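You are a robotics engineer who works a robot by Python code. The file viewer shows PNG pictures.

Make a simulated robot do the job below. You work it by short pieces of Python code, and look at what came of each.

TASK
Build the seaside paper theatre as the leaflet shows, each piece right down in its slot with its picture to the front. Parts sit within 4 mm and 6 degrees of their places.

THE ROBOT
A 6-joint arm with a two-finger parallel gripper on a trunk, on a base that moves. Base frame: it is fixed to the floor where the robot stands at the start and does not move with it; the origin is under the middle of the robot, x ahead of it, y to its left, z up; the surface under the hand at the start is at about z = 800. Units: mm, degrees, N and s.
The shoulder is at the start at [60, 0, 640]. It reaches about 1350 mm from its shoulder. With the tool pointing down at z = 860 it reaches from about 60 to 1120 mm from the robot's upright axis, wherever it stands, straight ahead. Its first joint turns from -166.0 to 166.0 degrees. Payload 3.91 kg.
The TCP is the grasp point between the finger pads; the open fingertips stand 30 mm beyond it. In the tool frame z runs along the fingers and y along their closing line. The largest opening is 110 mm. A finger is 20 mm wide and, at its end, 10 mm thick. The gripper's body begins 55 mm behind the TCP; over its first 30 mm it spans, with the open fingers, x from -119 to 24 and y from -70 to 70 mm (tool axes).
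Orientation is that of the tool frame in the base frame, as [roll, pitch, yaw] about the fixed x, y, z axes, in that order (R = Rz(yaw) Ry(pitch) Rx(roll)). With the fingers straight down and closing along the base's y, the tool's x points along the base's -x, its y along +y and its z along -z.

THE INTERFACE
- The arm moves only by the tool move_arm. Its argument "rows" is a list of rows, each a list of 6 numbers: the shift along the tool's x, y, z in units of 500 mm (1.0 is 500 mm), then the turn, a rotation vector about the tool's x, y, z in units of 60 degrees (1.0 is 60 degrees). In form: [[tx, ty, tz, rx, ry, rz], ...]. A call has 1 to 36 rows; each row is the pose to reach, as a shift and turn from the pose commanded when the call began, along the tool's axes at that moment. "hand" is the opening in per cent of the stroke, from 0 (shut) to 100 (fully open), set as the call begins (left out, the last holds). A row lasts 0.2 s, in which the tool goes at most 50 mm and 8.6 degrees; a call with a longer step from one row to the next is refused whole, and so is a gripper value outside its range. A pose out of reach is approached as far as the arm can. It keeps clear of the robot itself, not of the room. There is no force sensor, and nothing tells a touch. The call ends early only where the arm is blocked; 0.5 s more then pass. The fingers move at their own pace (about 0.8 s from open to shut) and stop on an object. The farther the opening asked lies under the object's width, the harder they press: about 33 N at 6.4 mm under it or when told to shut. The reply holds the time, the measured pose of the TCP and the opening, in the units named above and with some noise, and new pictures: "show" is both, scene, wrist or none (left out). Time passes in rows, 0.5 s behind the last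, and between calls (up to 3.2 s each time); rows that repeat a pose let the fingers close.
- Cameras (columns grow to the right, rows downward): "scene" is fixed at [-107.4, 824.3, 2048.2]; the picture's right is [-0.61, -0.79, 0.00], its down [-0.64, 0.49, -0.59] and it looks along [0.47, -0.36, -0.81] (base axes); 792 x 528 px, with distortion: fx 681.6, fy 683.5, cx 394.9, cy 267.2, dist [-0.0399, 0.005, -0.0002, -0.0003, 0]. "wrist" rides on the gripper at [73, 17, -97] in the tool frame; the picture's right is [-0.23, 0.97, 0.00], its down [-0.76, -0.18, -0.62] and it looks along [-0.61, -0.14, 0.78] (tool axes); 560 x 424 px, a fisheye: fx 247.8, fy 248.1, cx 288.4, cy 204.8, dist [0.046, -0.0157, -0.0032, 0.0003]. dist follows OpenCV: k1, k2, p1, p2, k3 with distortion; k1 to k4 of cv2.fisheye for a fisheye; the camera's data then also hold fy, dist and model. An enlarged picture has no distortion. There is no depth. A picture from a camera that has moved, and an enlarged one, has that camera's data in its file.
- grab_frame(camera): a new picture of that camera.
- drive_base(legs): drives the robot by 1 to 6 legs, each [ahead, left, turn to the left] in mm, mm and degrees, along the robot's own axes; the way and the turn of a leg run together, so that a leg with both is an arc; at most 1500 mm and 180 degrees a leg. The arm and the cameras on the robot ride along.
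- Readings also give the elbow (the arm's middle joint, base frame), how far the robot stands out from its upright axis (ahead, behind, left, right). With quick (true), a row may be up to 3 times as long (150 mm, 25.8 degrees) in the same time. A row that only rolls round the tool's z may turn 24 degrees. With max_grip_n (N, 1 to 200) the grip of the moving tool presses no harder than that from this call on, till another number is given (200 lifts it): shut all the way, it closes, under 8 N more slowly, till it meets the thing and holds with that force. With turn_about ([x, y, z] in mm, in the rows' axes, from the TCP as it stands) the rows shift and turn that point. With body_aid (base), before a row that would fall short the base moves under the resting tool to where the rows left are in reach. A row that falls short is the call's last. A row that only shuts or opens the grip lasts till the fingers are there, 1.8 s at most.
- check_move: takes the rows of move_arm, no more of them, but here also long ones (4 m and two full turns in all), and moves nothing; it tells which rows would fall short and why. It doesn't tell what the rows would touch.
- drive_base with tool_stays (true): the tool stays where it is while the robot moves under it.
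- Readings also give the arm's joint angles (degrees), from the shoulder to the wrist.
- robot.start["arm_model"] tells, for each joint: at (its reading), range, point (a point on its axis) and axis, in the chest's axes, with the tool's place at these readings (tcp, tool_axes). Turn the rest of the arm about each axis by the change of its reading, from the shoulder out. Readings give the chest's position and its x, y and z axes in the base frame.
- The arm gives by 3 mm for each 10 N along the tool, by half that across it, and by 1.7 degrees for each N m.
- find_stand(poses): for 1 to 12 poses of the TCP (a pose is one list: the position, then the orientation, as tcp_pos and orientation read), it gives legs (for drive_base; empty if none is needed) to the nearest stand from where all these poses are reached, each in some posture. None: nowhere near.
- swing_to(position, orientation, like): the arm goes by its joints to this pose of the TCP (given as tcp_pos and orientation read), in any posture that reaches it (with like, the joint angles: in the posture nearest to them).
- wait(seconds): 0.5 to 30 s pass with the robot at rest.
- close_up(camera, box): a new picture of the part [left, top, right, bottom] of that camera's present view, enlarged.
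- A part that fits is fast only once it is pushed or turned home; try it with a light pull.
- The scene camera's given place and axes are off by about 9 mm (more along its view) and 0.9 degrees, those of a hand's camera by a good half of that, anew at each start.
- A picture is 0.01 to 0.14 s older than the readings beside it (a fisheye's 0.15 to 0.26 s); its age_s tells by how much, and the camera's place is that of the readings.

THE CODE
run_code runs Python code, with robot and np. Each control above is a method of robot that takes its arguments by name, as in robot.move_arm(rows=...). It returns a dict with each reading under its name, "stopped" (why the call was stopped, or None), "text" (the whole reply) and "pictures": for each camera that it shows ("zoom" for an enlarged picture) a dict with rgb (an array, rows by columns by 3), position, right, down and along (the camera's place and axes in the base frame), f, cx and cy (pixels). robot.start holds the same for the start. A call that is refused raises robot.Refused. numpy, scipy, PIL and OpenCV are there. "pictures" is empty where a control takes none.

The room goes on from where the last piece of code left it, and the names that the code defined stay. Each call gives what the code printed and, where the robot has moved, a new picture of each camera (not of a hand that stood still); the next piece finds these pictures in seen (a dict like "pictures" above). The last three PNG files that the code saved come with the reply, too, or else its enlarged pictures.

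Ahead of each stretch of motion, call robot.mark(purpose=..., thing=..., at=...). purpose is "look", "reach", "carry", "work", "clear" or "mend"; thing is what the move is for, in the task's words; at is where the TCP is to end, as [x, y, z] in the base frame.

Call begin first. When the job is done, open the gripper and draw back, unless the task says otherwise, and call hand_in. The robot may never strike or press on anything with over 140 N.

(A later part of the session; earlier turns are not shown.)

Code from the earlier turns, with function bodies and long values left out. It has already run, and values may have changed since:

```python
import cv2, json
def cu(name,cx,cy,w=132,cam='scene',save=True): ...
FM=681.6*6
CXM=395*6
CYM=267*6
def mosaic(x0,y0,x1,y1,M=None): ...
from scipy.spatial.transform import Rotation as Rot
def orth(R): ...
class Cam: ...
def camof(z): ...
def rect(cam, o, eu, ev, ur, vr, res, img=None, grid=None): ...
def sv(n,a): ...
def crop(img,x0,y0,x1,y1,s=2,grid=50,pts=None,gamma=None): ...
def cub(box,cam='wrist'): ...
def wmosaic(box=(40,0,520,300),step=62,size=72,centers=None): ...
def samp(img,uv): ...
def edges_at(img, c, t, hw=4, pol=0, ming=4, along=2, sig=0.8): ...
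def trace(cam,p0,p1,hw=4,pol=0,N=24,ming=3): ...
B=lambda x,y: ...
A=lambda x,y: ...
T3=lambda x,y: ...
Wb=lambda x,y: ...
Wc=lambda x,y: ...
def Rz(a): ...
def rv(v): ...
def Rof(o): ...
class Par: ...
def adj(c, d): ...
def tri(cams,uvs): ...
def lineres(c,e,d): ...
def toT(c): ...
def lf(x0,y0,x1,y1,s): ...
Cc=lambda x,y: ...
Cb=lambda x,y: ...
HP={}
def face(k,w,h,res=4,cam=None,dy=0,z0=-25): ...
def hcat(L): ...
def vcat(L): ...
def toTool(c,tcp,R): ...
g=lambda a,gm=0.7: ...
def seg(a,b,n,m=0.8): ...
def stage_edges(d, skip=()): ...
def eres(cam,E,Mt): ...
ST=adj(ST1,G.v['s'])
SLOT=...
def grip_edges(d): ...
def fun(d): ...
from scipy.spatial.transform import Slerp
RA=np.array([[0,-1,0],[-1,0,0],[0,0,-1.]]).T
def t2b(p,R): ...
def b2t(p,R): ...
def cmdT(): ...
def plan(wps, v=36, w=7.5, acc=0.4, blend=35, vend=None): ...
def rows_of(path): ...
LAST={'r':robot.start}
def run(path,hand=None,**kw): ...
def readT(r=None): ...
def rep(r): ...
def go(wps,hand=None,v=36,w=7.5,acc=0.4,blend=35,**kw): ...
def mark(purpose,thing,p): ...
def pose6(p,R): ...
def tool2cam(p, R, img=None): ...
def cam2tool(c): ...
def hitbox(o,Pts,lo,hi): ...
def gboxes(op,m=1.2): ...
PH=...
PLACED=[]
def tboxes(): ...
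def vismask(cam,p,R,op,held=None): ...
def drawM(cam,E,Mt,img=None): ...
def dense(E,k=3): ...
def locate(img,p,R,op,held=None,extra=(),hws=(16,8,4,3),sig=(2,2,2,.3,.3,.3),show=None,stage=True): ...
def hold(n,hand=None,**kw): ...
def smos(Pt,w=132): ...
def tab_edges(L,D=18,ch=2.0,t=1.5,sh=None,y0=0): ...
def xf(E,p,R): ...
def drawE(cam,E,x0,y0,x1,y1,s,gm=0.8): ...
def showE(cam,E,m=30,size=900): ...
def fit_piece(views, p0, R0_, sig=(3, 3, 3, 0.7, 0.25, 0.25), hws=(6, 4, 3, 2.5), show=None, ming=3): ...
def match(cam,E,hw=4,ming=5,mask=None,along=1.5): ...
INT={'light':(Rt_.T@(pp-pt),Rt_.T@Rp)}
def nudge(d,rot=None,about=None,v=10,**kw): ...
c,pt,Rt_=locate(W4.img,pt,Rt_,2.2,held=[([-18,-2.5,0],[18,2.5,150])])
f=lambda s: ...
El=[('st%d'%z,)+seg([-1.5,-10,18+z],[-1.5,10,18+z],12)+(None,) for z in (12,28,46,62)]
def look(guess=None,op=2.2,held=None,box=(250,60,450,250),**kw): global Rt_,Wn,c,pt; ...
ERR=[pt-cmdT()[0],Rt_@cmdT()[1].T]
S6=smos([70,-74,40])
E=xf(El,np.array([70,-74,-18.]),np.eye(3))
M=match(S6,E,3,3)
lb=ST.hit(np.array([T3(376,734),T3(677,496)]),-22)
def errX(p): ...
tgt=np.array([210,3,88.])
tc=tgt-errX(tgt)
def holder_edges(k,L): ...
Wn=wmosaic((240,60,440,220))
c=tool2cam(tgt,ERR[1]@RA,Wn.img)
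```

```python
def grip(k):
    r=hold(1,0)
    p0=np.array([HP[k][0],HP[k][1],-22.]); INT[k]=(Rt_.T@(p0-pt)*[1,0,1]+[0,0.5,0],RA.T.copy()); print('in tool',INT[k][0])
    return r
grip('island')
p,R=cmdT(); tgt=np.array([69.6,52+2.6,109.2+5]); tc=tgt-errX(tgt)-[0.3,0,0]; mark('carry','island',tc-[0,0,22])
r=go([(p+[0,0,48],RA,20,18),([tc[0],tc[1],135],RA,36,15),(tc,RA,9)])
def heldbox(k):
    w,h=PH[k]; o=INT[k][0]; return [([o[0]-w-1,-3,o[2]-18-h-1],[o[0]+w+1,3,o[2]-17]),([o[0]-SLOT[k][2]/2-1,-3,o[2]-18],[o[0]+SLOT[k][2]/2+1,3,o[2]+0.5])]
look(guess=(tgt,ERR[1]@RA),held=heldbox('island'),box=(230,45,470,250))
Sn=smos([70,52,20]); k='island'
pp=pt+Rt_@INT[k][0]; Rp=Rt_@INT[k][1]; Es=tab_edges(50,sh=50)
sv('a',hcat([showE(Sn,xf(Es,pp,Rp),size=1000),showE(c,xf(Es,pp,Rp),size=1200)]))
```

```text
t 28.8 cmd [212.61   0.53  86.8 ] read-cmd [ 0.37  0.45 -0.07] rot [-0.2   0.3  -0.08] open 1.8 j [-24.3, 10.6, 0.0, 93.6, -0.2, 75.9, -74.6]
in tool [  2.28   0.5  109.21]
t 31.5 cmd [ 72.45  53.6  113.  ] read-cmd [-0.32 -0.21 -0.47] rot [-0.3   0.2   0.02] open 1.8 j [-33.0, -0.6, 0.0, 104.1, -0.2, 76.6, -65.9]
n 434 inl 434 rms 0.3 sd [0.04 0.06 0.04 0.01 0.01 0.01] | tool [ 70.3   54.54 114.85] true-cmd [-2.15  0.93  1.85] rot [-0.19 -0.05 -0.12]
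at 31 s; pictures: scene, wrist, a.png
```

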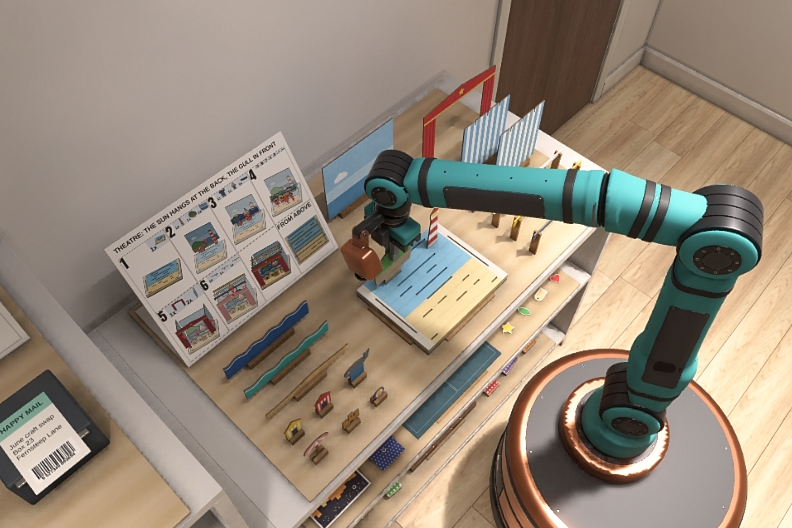

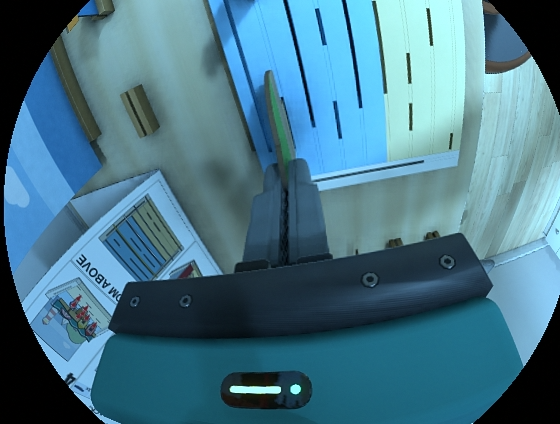

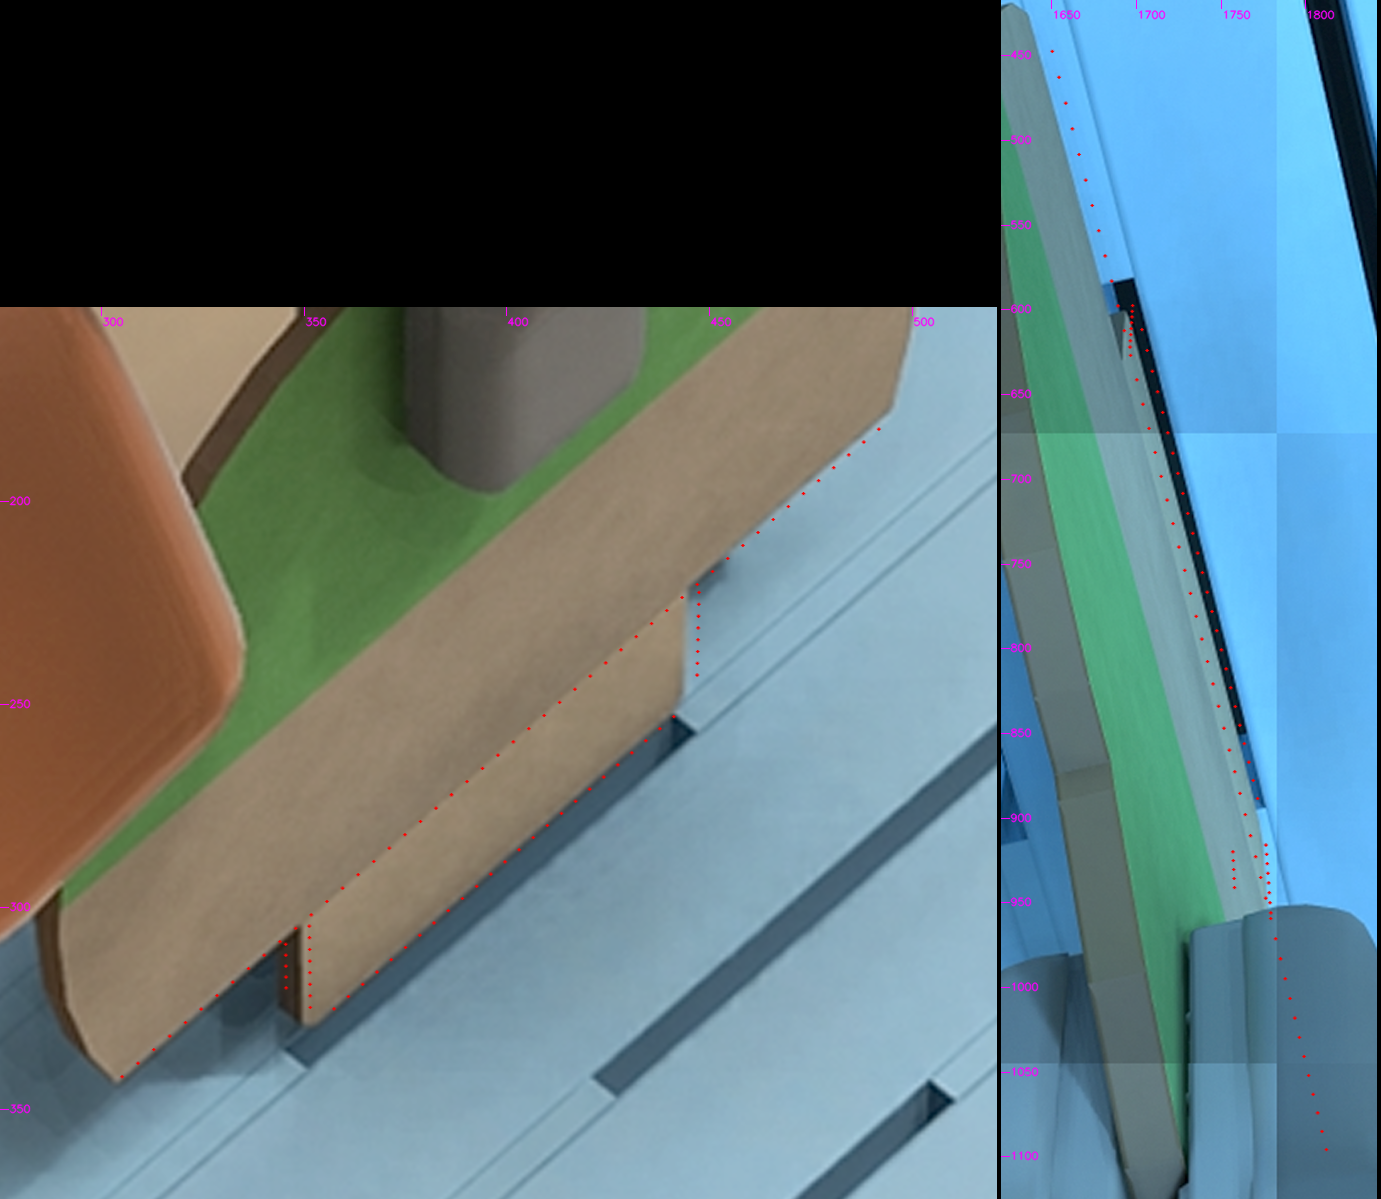

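```python
def hl(name,z,y0,y1,t=-1.5,n=None): return (name,)+seg([t,y0,z],[t,y1,z],n or int(np.clip(abs(y1-y0)/2,5,50)),1.0)+(None,)
def fmask(cam):
    GB=gboxes(2.2,0.8); TB=tboxes()
    def f(Pts):
        ok=np.ones(len(Pts),bool); o=Rt_.T@(cam.pos-pt); Q=(Pts-pt)@Rt_
        for lo,hi in GB: ok&=~hitbox(o,Q,lo,hi)
        for lo,hi in TB: ok&=~hitbox(cam.pos,Pts,lo,hi)
        return ok
    return f
Es=tab_edges(50)+[hl('shR',18,-50,-27),hl('shL',18,29,48),hl('grn',52,-50,40)]
Ew=[Es[0],hl('shR',18,-50,-30),hl('grn',52,-50,20),('vR',)+seg([-1.5,-25,2],[-1.5,-25,18],8,1.5)+(None,)]
pp,Rp=fit_piece([(Sn,Es,0.3,fmask(Sn)),(c,Ew,0.4,fmask(c))],pp+[0.6,0.8,-0.5],Rz(0.5)@Rp,hws=(3,3,2.5,2),sig=(3,3,3,0.7,0.3,0.5),show='a')
print('in tool',Rt_.T@(pp-pt),Rot.from_matrix(Rp@(Rt_@RA.T).T).as_rotvec(degrees=True))
```

```text
bot:25 -0.01/0.07 vR:8 0.19/0.08 vL:8 -0.01/0.06 vLb:5 -0.22/0.80 shR:11 0.10/0.14 shL:9 -0.05/0.08 grn:45 0.01/0.15
   bot:25 0.07/0.08 shR:10 -0.00/0.04 grn:27 -0.00/0.08 vR:8 -0.26/0.77
piece [70.48 52.7   5.34] rot [ 0.03 -0.21  0.42] sd [0.01 0.04 0.04 0.08 0.01 0.02]
in tool [  1.48  -0.09 109.52] [ 0.22 -0.16  0.54]
at 31 s; pictures: a.png
```

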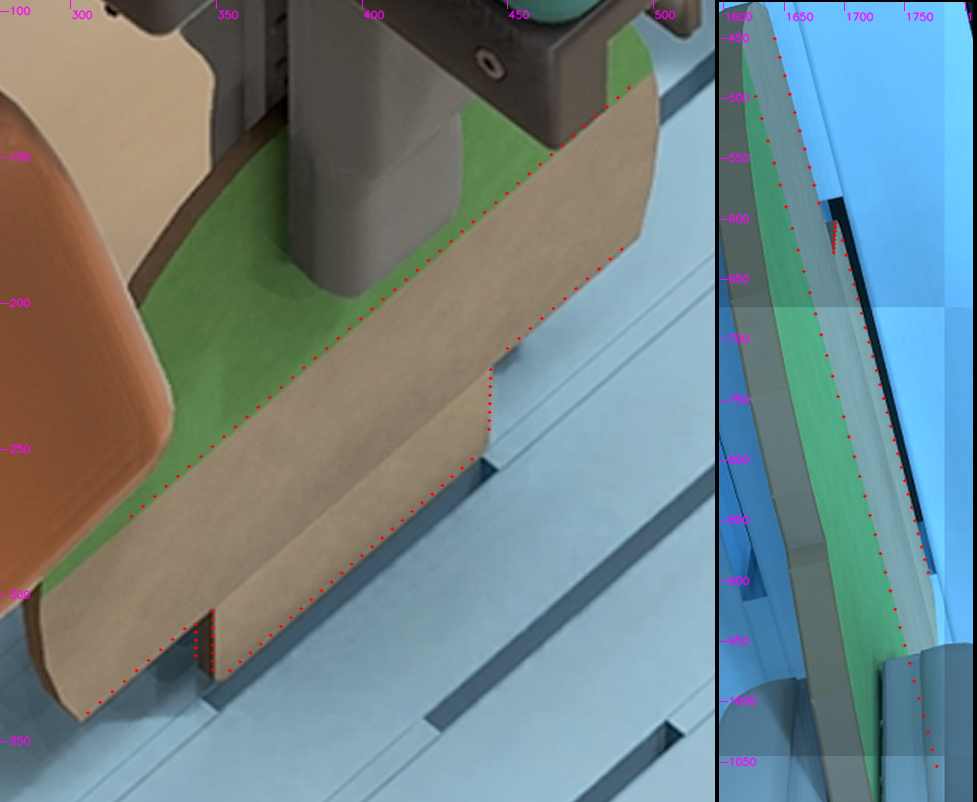

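```python
def setINT(k,pp,Rp): INT[k]=(Rt_.T@(pp-pt),Rt_.T@Rp)
def piece(k):
    pp=pt+Rt_@INT[k][0]; Rp=Rt_@INT[k][1]; print('piece',pp,Rot.from_matrix(Rp).as_rotvec(degrees=True)); return pp,Rp
setINT('island',pp,Rp)
r=nudge([-0.48,-0.7,-3.8],rot=[0,0,-0.42],about=pp-ERR[0],v=3)
look(held=heldbox('island'),box=(290,20,470,200)); pp,Rp=piece('island')
```

```text
t 32.2 cmd [ 71.98  52.91 109.2 ] read-cmd [ 0.4   0.15 -1.47] rot [-0.2   0.2  -0.06] open 1.8 j [-32.9, -0.7, 0.0, 104.5, -0.2, 76.3, -65.5]
n 429 inl 429 rms 0.22 sd [0.04 0.06 0.04 0.01 0.01 0.01] | tool [ 69.64  54.01 111.16] true-cmd [-2.34  1.1   1.96] rot [-0.22 -0.05  0.15]
piece [69.83 52.11  1.66] [ 0.   -0.21  0.28]
at 32 s; pictures: scene, wrist, 365_zoom.png, 366_zoom.png, 367_zoom.png
```

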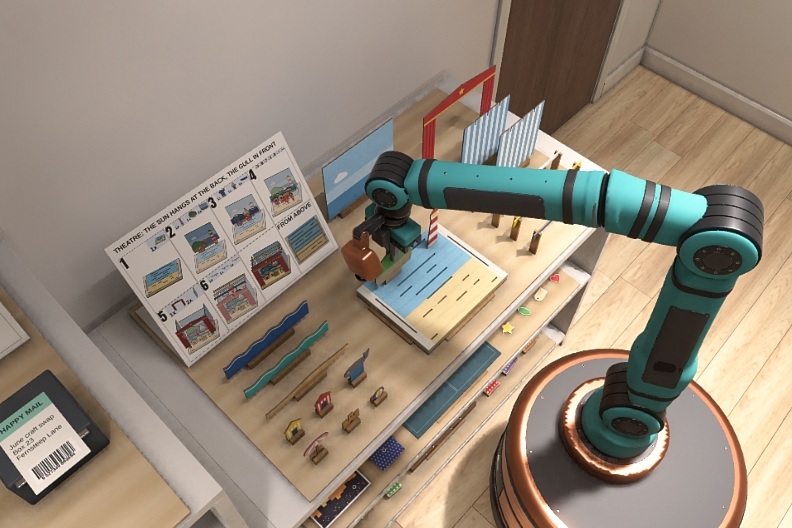

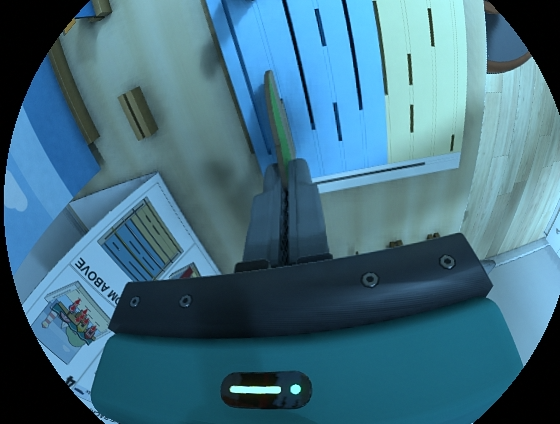

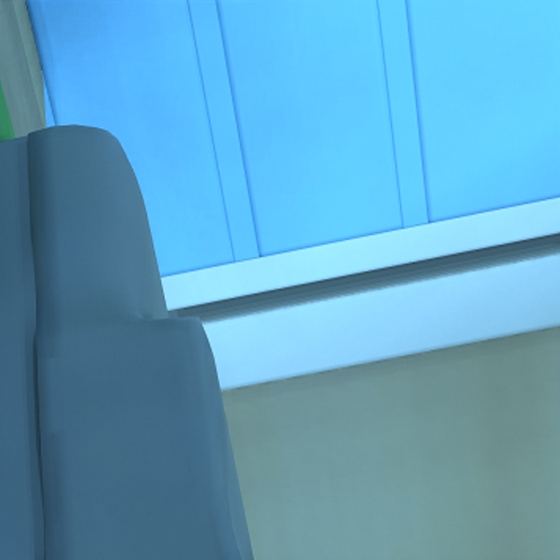

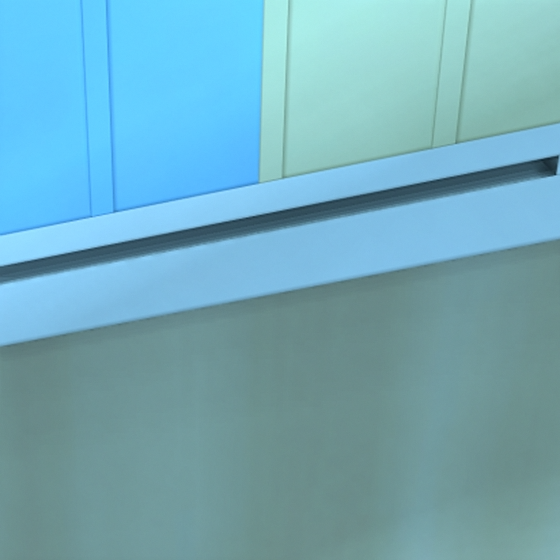

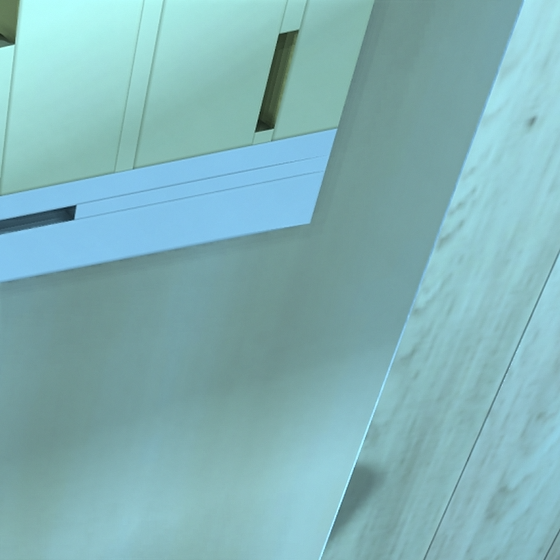

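```python
def enter(d,rot,about,dz,n=3):
    p,R=cmdT(); Q=rv(rot); p2=p+np.array([d[0],d[1],0])+(Q-np.eye(3))@(p-np.array(about)); R2=Q@R
    path=[(p2-[0,0,0.4],R2)]+[(p2-[0,0,0.4+(dz-0.4)*(i+1)/n],R2) for i in range(n)]
    return run(path)
r=enter([0.17,-0.1],[0,0,-0.27],pp-ERR[0],5.2)
look(held=heldbox('island'),box=(290,20,470,200)); pp,Rp=piece('island')
Sn=smos([70,52,20]); sv('a',showE(Sn,xf(Es,pp,Rp),size=700))
```

```text
t 33.6 cmd [ 72.16  52.81 104.  ] read-cmd [ 0.05  0.48 -0.87] rot [-0.1   0.2   0.21] open 1.8 j [-32.9, -0.5, 0.0, 105.0, -0.1, 75.6, -65.6]
n 431 inl 428 rms 0.23 sd [0.04 0.05 0.04 0.01 0.01 0.01] | tool [ 69.74  53.49 105.02] true-cmd [-2.42  0.69  1.02] rot [-0.07 -0.04  0.09]
piece [69.89 51.86 -4.5 ] [ 0.15 -0.19 -0.05]
at 34 s; pictures: scene, wrist, a.png
```

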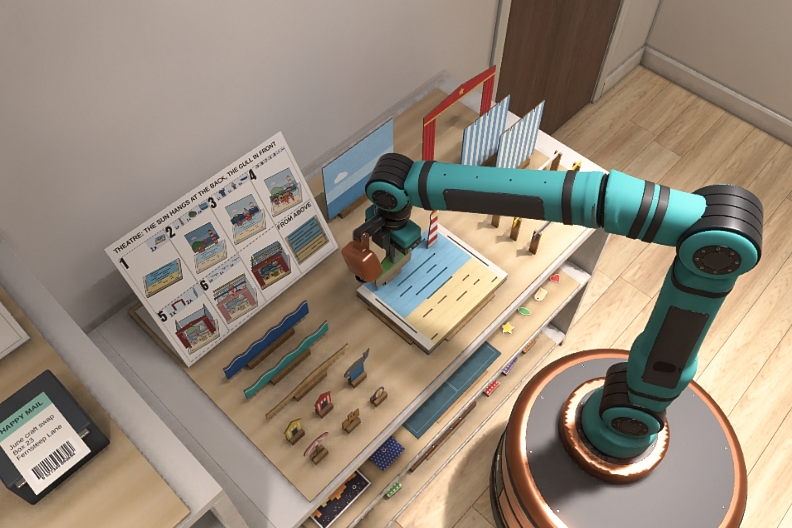

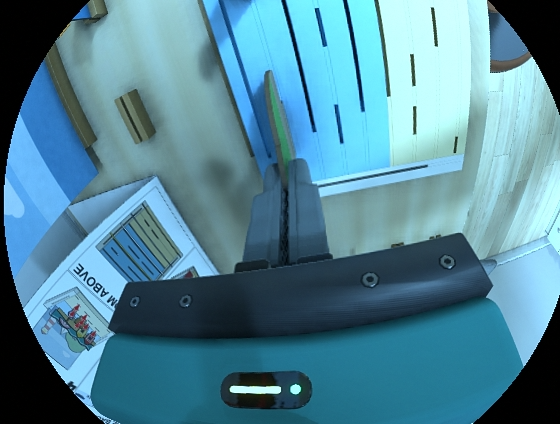

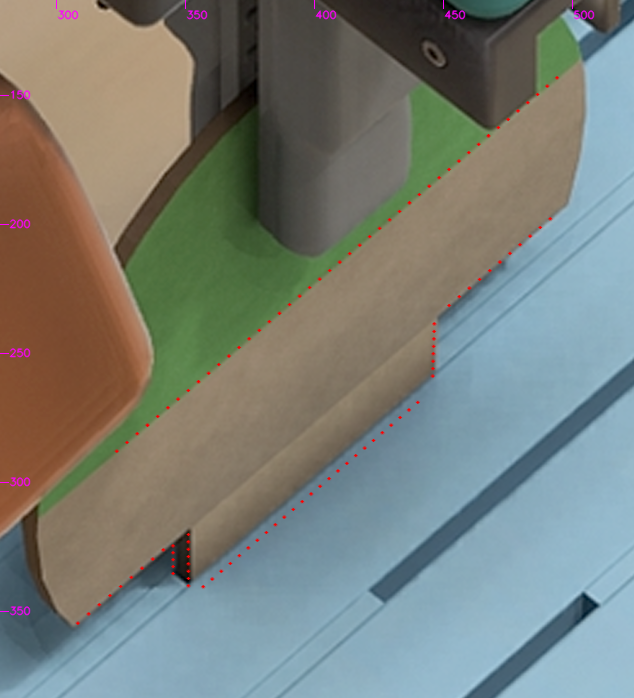

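```python
mark('work','island',cmdT()[0]-[0,0,15])
r=nudge([0,0,-15.3],v=6)
look(guess=(pt-[0,0,13.5],Rt_),held=heldbox('island'),box=(290,20,470,200)); pp,Rp=piece('island')
Sn=smos([70,52,20]); sv('a',showE(Sn,xf(Es,pp,Rp),size=700))
bl=ST.hit(np.array(Cc(172,1211)),288.6,0); br=ST.hit(np.array(Cc(867,680)),288.6,0); print(bl,br)
print(ST.hit(np.array(Cc(98,657)),bl[1],1),ST.hit(np.array(Cc(860,108)),br[1],1))
```

```text
t 34.5 cmd [72.16 52.81 88.7 ] read-cmd [ 0.92 -0.47  2.53] rot [-0.1   0.2   0.21] open 1.8 j [-32.9, -0.3, 0.0, 106.1, -0.2, 74.3, -65.6]
n 440 inl 436 rms 0.24 sd [0.03 0.05 0.04 0.01 0.01 0.01] | tool [70.05 53.68 92.7 ] true-cmd [-2.11  0.87  4.  ] rot [-0.18  0.05  0.09]
piece [ 70.03  51.85 -16.81] [ 0.04 -0.11 -0.06]
[288.6   37.83  -3.42] [ 288.6  -177.89   -4.23]
[291.83  37.83 166.25] [ 291.79 -177.89  166.35]
at 34 s; pictures: scene, wrist, a.png
```

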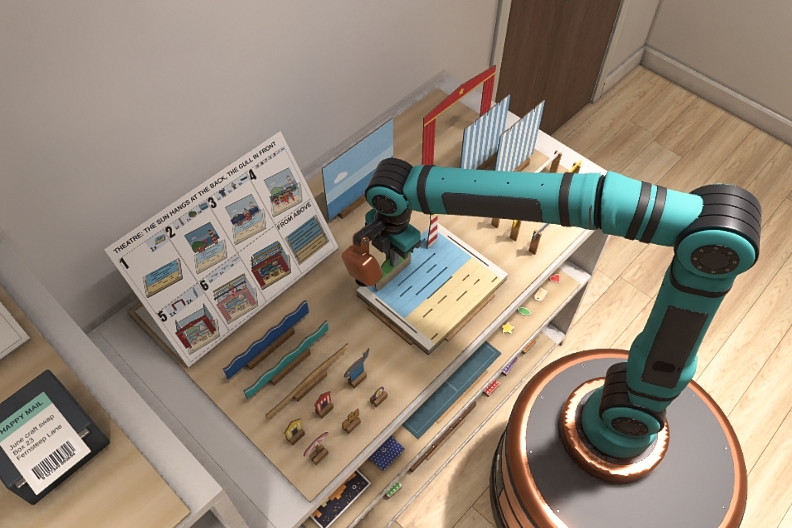

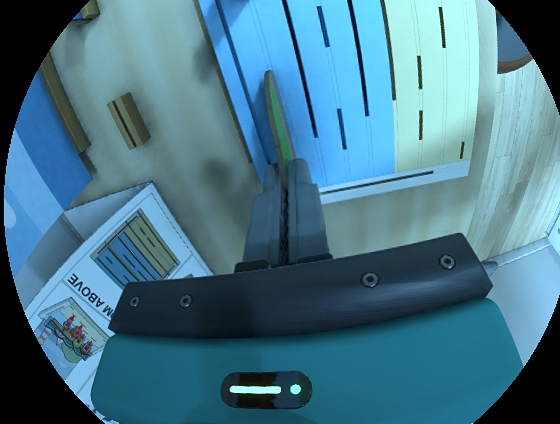

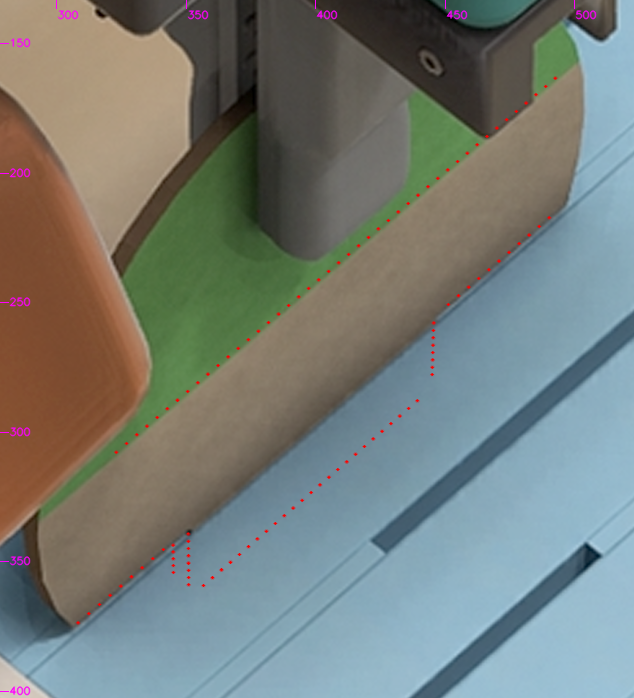

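```python
look(guess=(pt,Rt_),held=heldbox('island'),box=(230,20,470,200)); pp,Rp=piece('island')
Sn=smos([70,52,20])
pp2,Rp2=fit_piece([(Sn,[Es[-1]],0.3,fmask(Sn)),(c,Ew[1:3],0.4,fmask(c))],pp,Rp,hws=(3,2.5),sig=(1,0.1,2,0.3,0.3,0.3))
sv('a',vcat([g(rect(Sn,[68.5,52,0],[0,-1,0],[0,0,1],(-60,60),(-8,40),12,grid=2)),g(rect(smos([70,-74,30]),[68.5,-74,0],[0,-1,0],[0,0,1],(-60,60),(-8,30),12,grid=2))]))
```

```text
n 503 inl 499 rms 0.29 sd [0.03 0.04 0.03 0.01 0.01 0.01] | tool [70.1  53.75 92.59] true-cmd [-2.06  0.95  3.89] rot [-0.18  0.09  0.11]
piece [ 69.99  51.92 -16.92] [ 0.04 -0.06 -0.04]
   grn:45 -0.01/0.17
   shR:10 -0.03/0.09 grn:27 -0.05/0.12
piece [ 70.17  51.92 -17.32] rot [ 0.13 -0.11 -0.04] sd [0.04 0.1  0.06 0.12 0.03 0.04]
at 34 s; pictures: a.png
```

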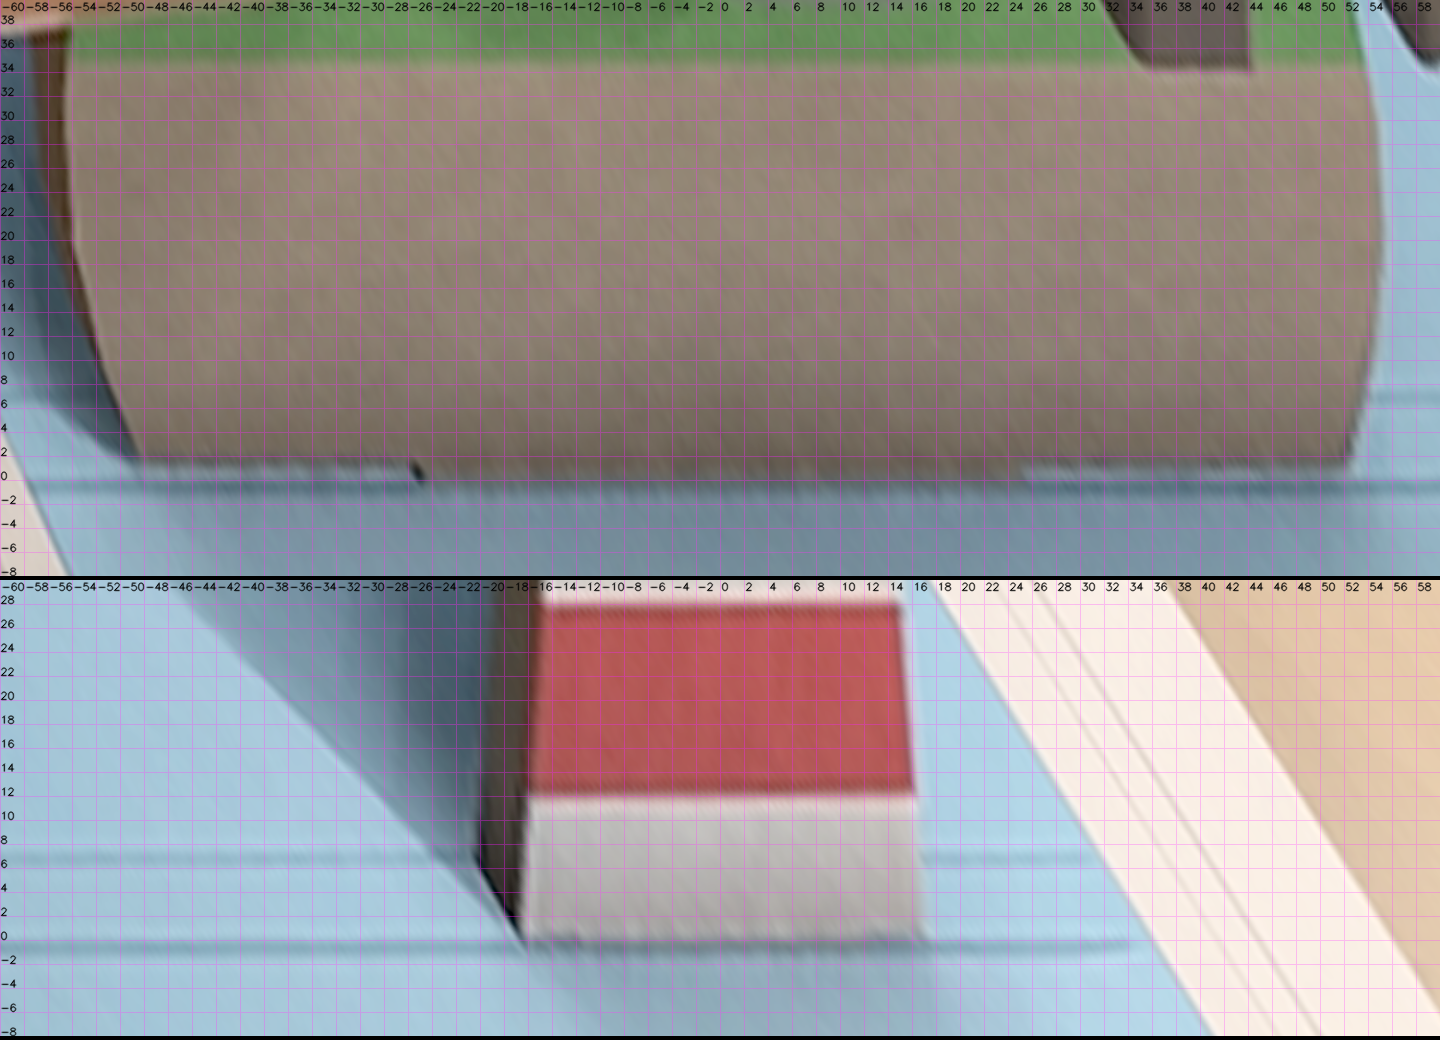

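```python
r=robot.wait(seconds=0.5); LAST['r']=r; rep(r)
look(guess=(pt,Rt_),held=heldbox('island'),box=(230,20,470,200)); pp,Rp=piece('island')
Sn=smos([70,52,20])
sv('a',g(rect(Sn,[68.5,52,0],[0,-1,0],[0,0,1],(-60,60),(-8,40),12,grid=2)))
```

```text
t 35.0 cmd [72.16 52.81 88.7 ] read-cmd [ 1.03 -0.39  2.53] rot [-0.1   0.2   0.21] open 1.8 j [-32.9, -0.3, 0.0, 106.1, -0.2, 74.3, -65.6]
n 505 inl 500 rms 0.29 sd [0.03 0.04 0.03 0.01 0.01 0.01] | tool [70.15 53.79 91.28] true-cmd [-2.01  0.98  2.58] rot [-0.22  0.06  0.12]
piece [ 70.12  51.88 -18.23] [-0.   -0.1  -0.03]
at 35 s; pictures: scene, wrist, a.png
```

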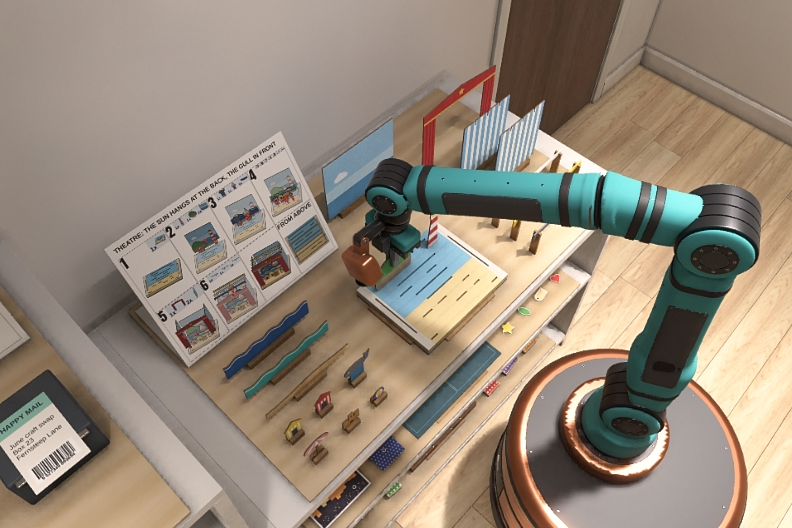

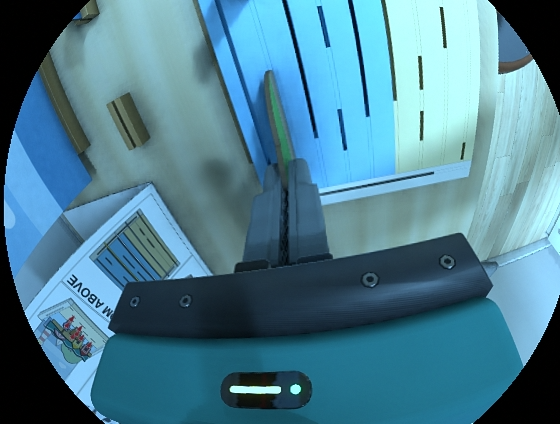

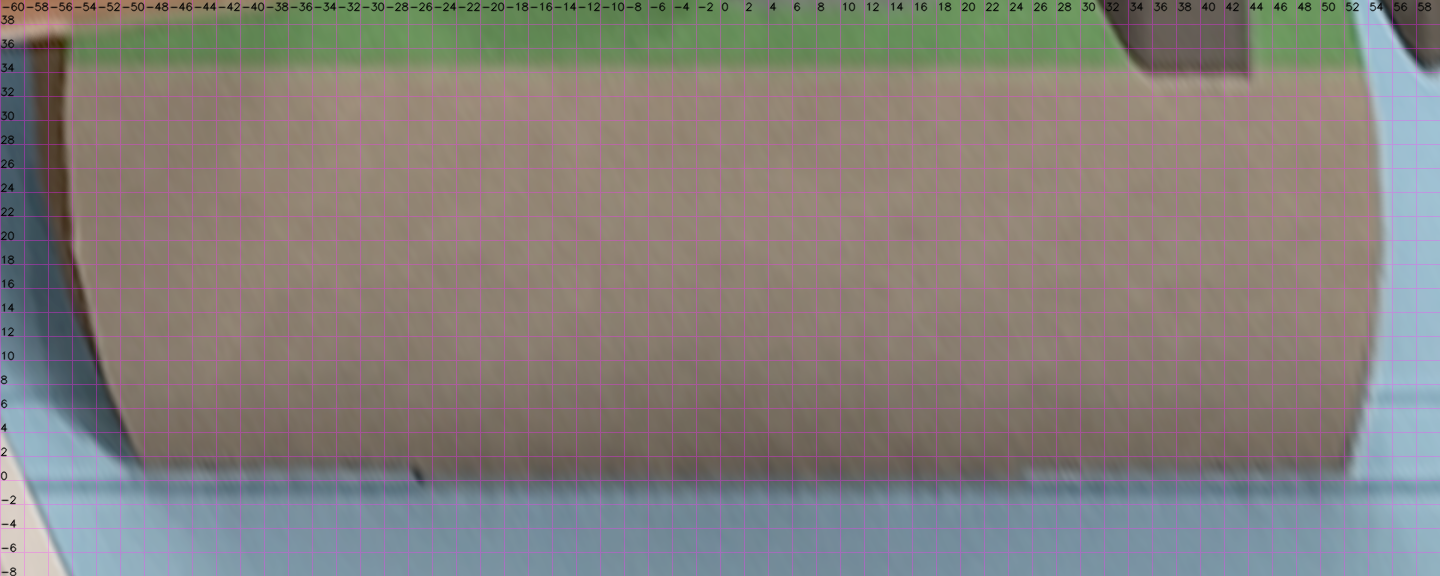

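```python
def errX(p): return np.array([-1.75-0.0055*(p[1]+74),0.85+0.0085*(p[0]-70),0.4])
RA2=Rz(-0.5)@RA
def soft(path):
    # ease the last step out over two more rows
    (p1,R1)=path[-1]; (p0,R0_)=path[-2] if len(path)>1 else cmdT()
    sl=Slerp([0,1],Rot.from_matrix([R0_,R1])); f=lambda a:(p0+(p1-p0)*a,sl(a).as_matrix())
    return path[:-1]+[f(0.85),f(0.99),(p1,R1)]
def gos(wps,hand=None,v=36,w=7.5,acc=0.4,blend=35,**kw): return run(soft(plan(wps,v,w,acc,blend)),hand,**kw)
p,R=cmdT(); mark('clear','island',p+[0,0,60])
r=hold(1,14); PLACED.append('island')
tgt=np.array([290.3,-70,171.]); tc=tgt-errX(tgt); mark('reach','backdrop',tc)
r=gos([(p+[0,0,75],R,28,30),([230,-45,235],RA2,36,40),([tc[0],tc[1],235],RA2,36,20),(tc,RA2,18)])
look(guess=(tgt,Rz(-0.1)@RA),op=16.3,box=(250,40,510,230),show='a')
sv('b',g(crop(Wn.img,1450,350,2100,1400,0.9)))
```

```text
t 35.7 cmd [72.16 52.81 88.7 ] read-cmd [-0.21  0.11 -0.97] rot [ 0.1  -0.1   0.21] open 15.1 j [-32.8, -0.4, 0.0, 106.5, 0.0, 73.6, -65.6]
t 39.3 cmd [292.07 -72.72 170.6 ] read-cmd [-0.22 -0.61  0.43] rot [ 0.1  -0.1   0.02] open 15.1 j [-17.3, 15.9, 0.0, 77.5, 0.0, 86.2, -81.2]
n 613 inl 589 rms 0.37 sd [0.03 0.09 0.06 0.01 0.01 0.01] | tool [289.88 -71.22 172.56] true-cmd [-2.19  1.5   1.96] rot [ 0.06 -0.23 -0.13]
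at 39 s; pictures: scene, wrist, a.png, b.png
```

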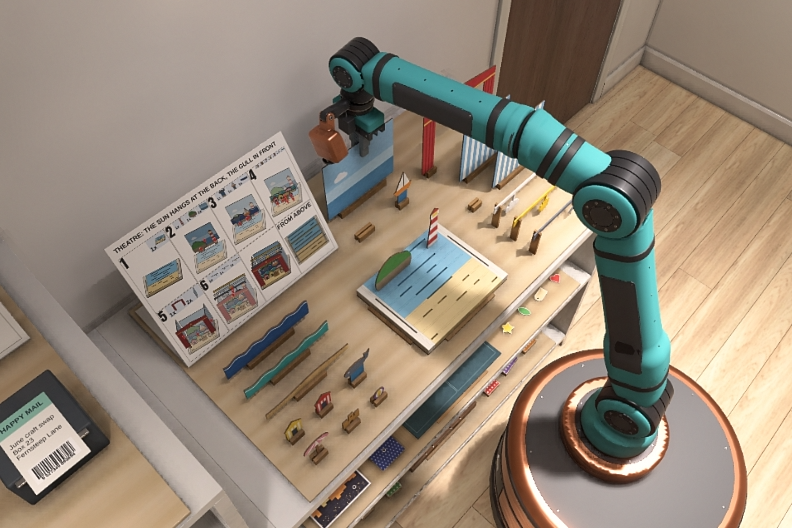

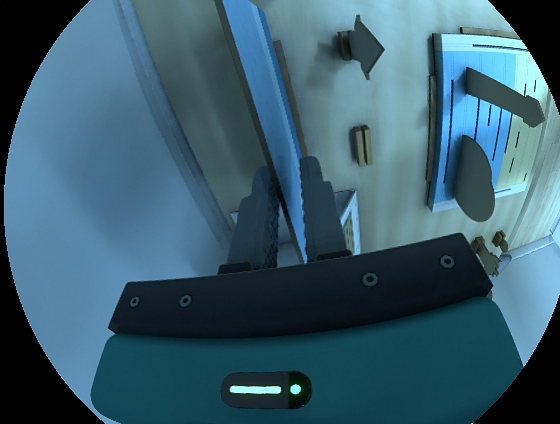

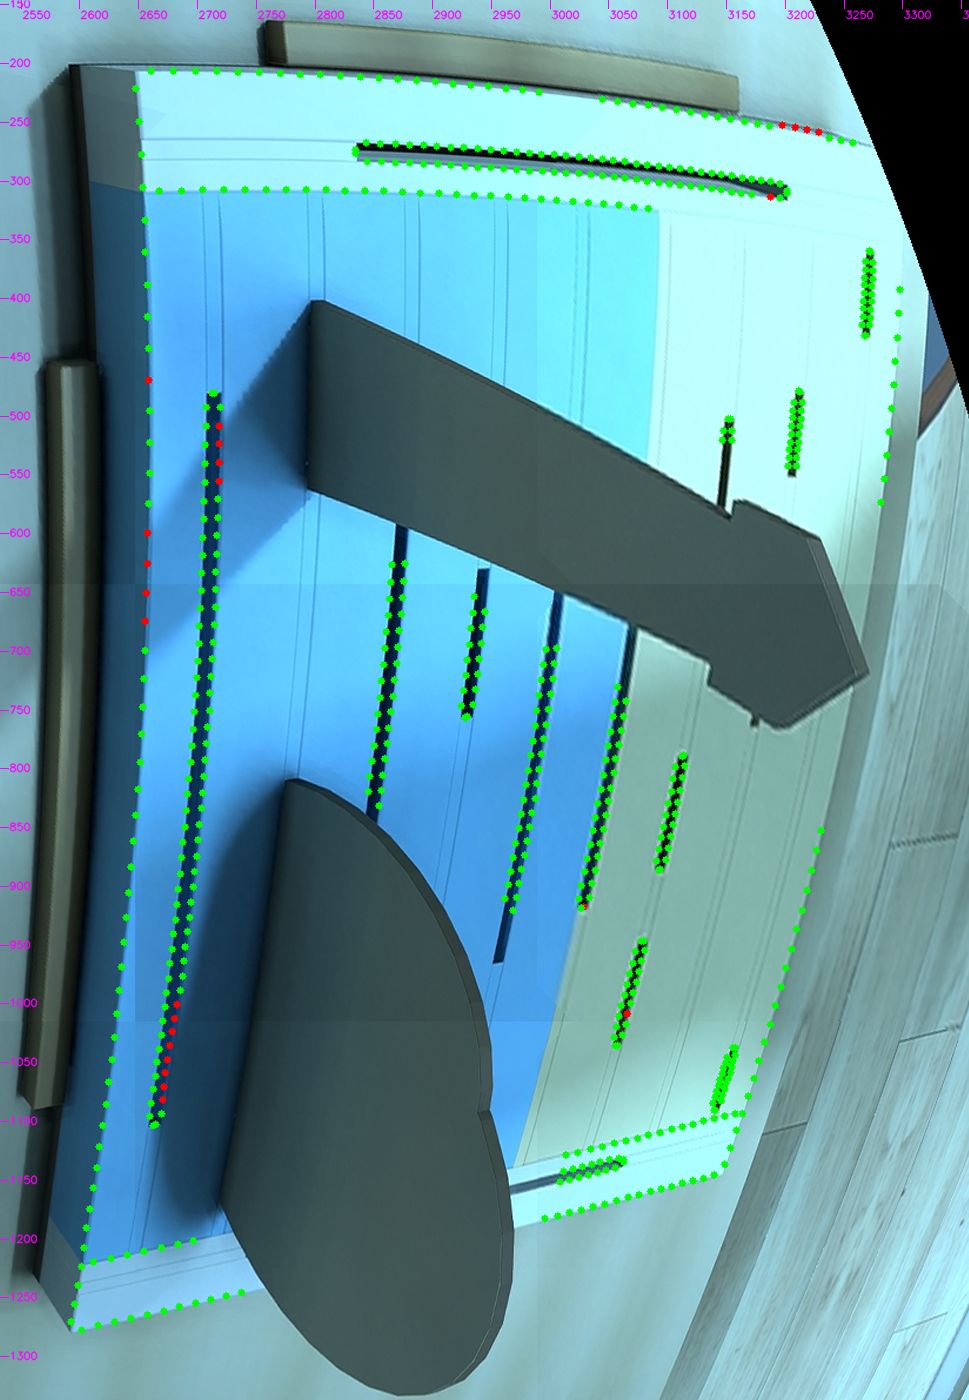

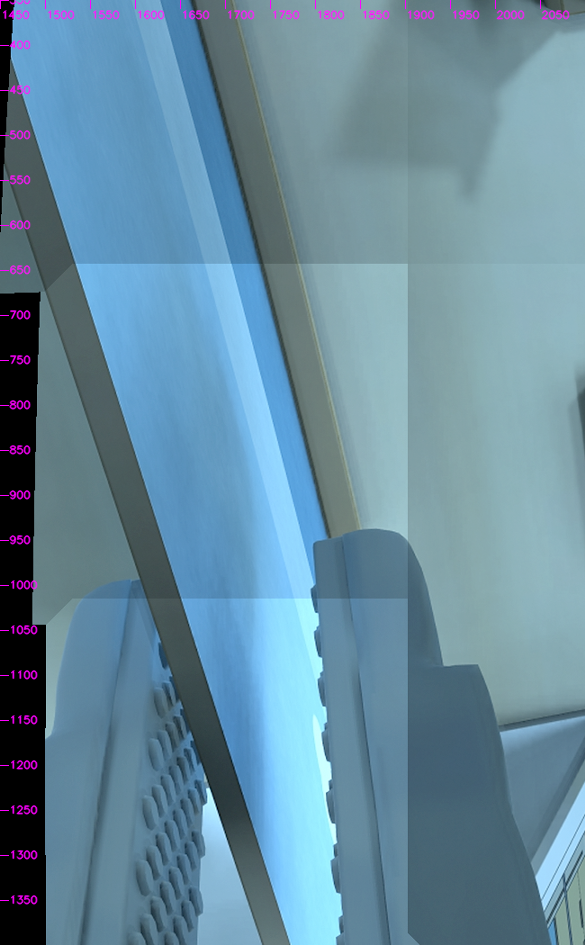

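```python
def grip(k,dy=0):
    r=hold(1,0)
    p0=np.array([HP[k][0],HP[k][1]+dy,-22.]); RP=Rz(0.54)@Rt_@RA.T
    q=Rt_.T@(p0-pt); q[1]=0.2+0.0095*q[0]*0; INT[k]=(q,RA.T@rv([0,-0.1,0.54])); print('in tool',INT[k][0]); return r
def aim(k,pp,Rp,er=None):
    # command that brings the piece frame to (pp,Rp)
    Rtool=Rp@INT[k][1].T; ptool=np.array(pp)-Rtool@INT[k][0]
    return ptool-errX(ptool), (rv([-0.1,-0.12,-0.1]) if er is None else er).T@Rtool
grip('back')
p,R=cmdT(); tc,Rc=aim('back',[92,0,4.5],rv([1.2,0,0])); print(tc,Rot.from_matrix(Rc@RA.T).as_rotvec(degrees=True)); mark('carry','backdrop',tc-[0,0,22])
r=gos([(p+[0,0,25],R,14,5),(p+[0,0,140],R,30,25),([165,-20,p[2]+140],R,36,40),([tc[0]+8,tc[1],tc[2]+70],Rc,30,25),(tc+[0,0,20],Rc,22,8),(tc,Rc,10)])
look(guess=(tc+errX(tc),rv([-0.1,-0.12,-0.1])@Rc),held=heldbox('back'),box=(230,0,470,230))
pp,Rp=piece('back')
def smos2(Ps):
    c_=ST.proj(np.array(Ps,float))/6; lo=c_.min(0)-6; hi=c_.max(0)+6
    M=np.zeros((528*6,792*6,3),np.uint8); nx=int(np.ceil((hi[0]-lo[0])/122)); ny=int(np.ceil((hi[1]-lo[1])/78)); cc=(lo+hi)/2
    for j in range(ny):
        for i in range(nx):
            z=cu('tmp',min(max(cc[0]+(i-(nx-1)/2)*122,67),724),min(max(cc[1]+(j-(ny-1)/2)*78,45),482),132,save=False); s=FM/z['f']
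            A_=np.array([[s,0,CXM-s*z['cx']],[0,s,CYM-s*z['cy']]]); w=cv2.warpAffine(z['rgb'],A_,(M.shape[1],M.shape[0]),flags=cv2.INTER_CUBIC)
            m=np.zeros(z['rgb'].shape[:2],np.uint8); m[3:-3,3:-3]=255; m=cv2.warpAffine(m,A_,(M.shape[1],M.shape[0]),flags=cv2.INTER_NEAREST)>0; M[m]=w[m]
    return Cam(ST.pos,ST.R,FM,CXM,CYM,M)
Sn=smos2([[92,-110,0],[92,110,0],[92,-110,100],[92,110,100]])
Es=tab_edges(150)+[hl('sh',18,-108,108),hl('sea',18+56,-108,108),('eR',)+seg([-1.5,-108,18],[-1.5,-108,100],20,2)+(None,),('eL',)+seg([-1.5,108,18],[-1.5,108,100],20,2)+(None,)]
sv('a',hcat([showE(Sn,xf(Es,pp,Rp),size=1100),showE(c,xf(Es[:2]+Es[4:6],pp,Rp),size=1300)]))
```

```text
t 39.9 cmd [292.07 -72.72 170.6 ] read-cmd [ 0.07 -0.66  0.23] rot [0.   0.   0.12] open 2.5 j [-17.3, 16.0, 0.0, 77.4, 0.0, 86.3, -81.3]
in tool [ -1.02   0.2  194.56]
[ 94.66  -6.14 198.59] [ 1.3   0.23 -0.44]
t 44.4 cmd [ 94.66  -6.14 198.59] read-cmd [-0.68 -0.2  -1.56] rot [-0.4  -0.03 -0.23] open 2.3 j [-26.3, -1.5, 0.0, 96.1, 0.9, 85.1, -72.2]
n 603 inl 598 rms 0.24 sd [0.07 0.08 0.04 0.01 0.01 0.01] | tool [ 92.8   -5.37 199.47] true-cmd [-1.86  0.77  0.88] rot [-0.38 -0.22 -0.2 ]
piece [92.61 -1.22  4.95] [ 0.92 -0.1  -0.1 ]
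at 44 s; pictures: scene, wrist, a.png
```

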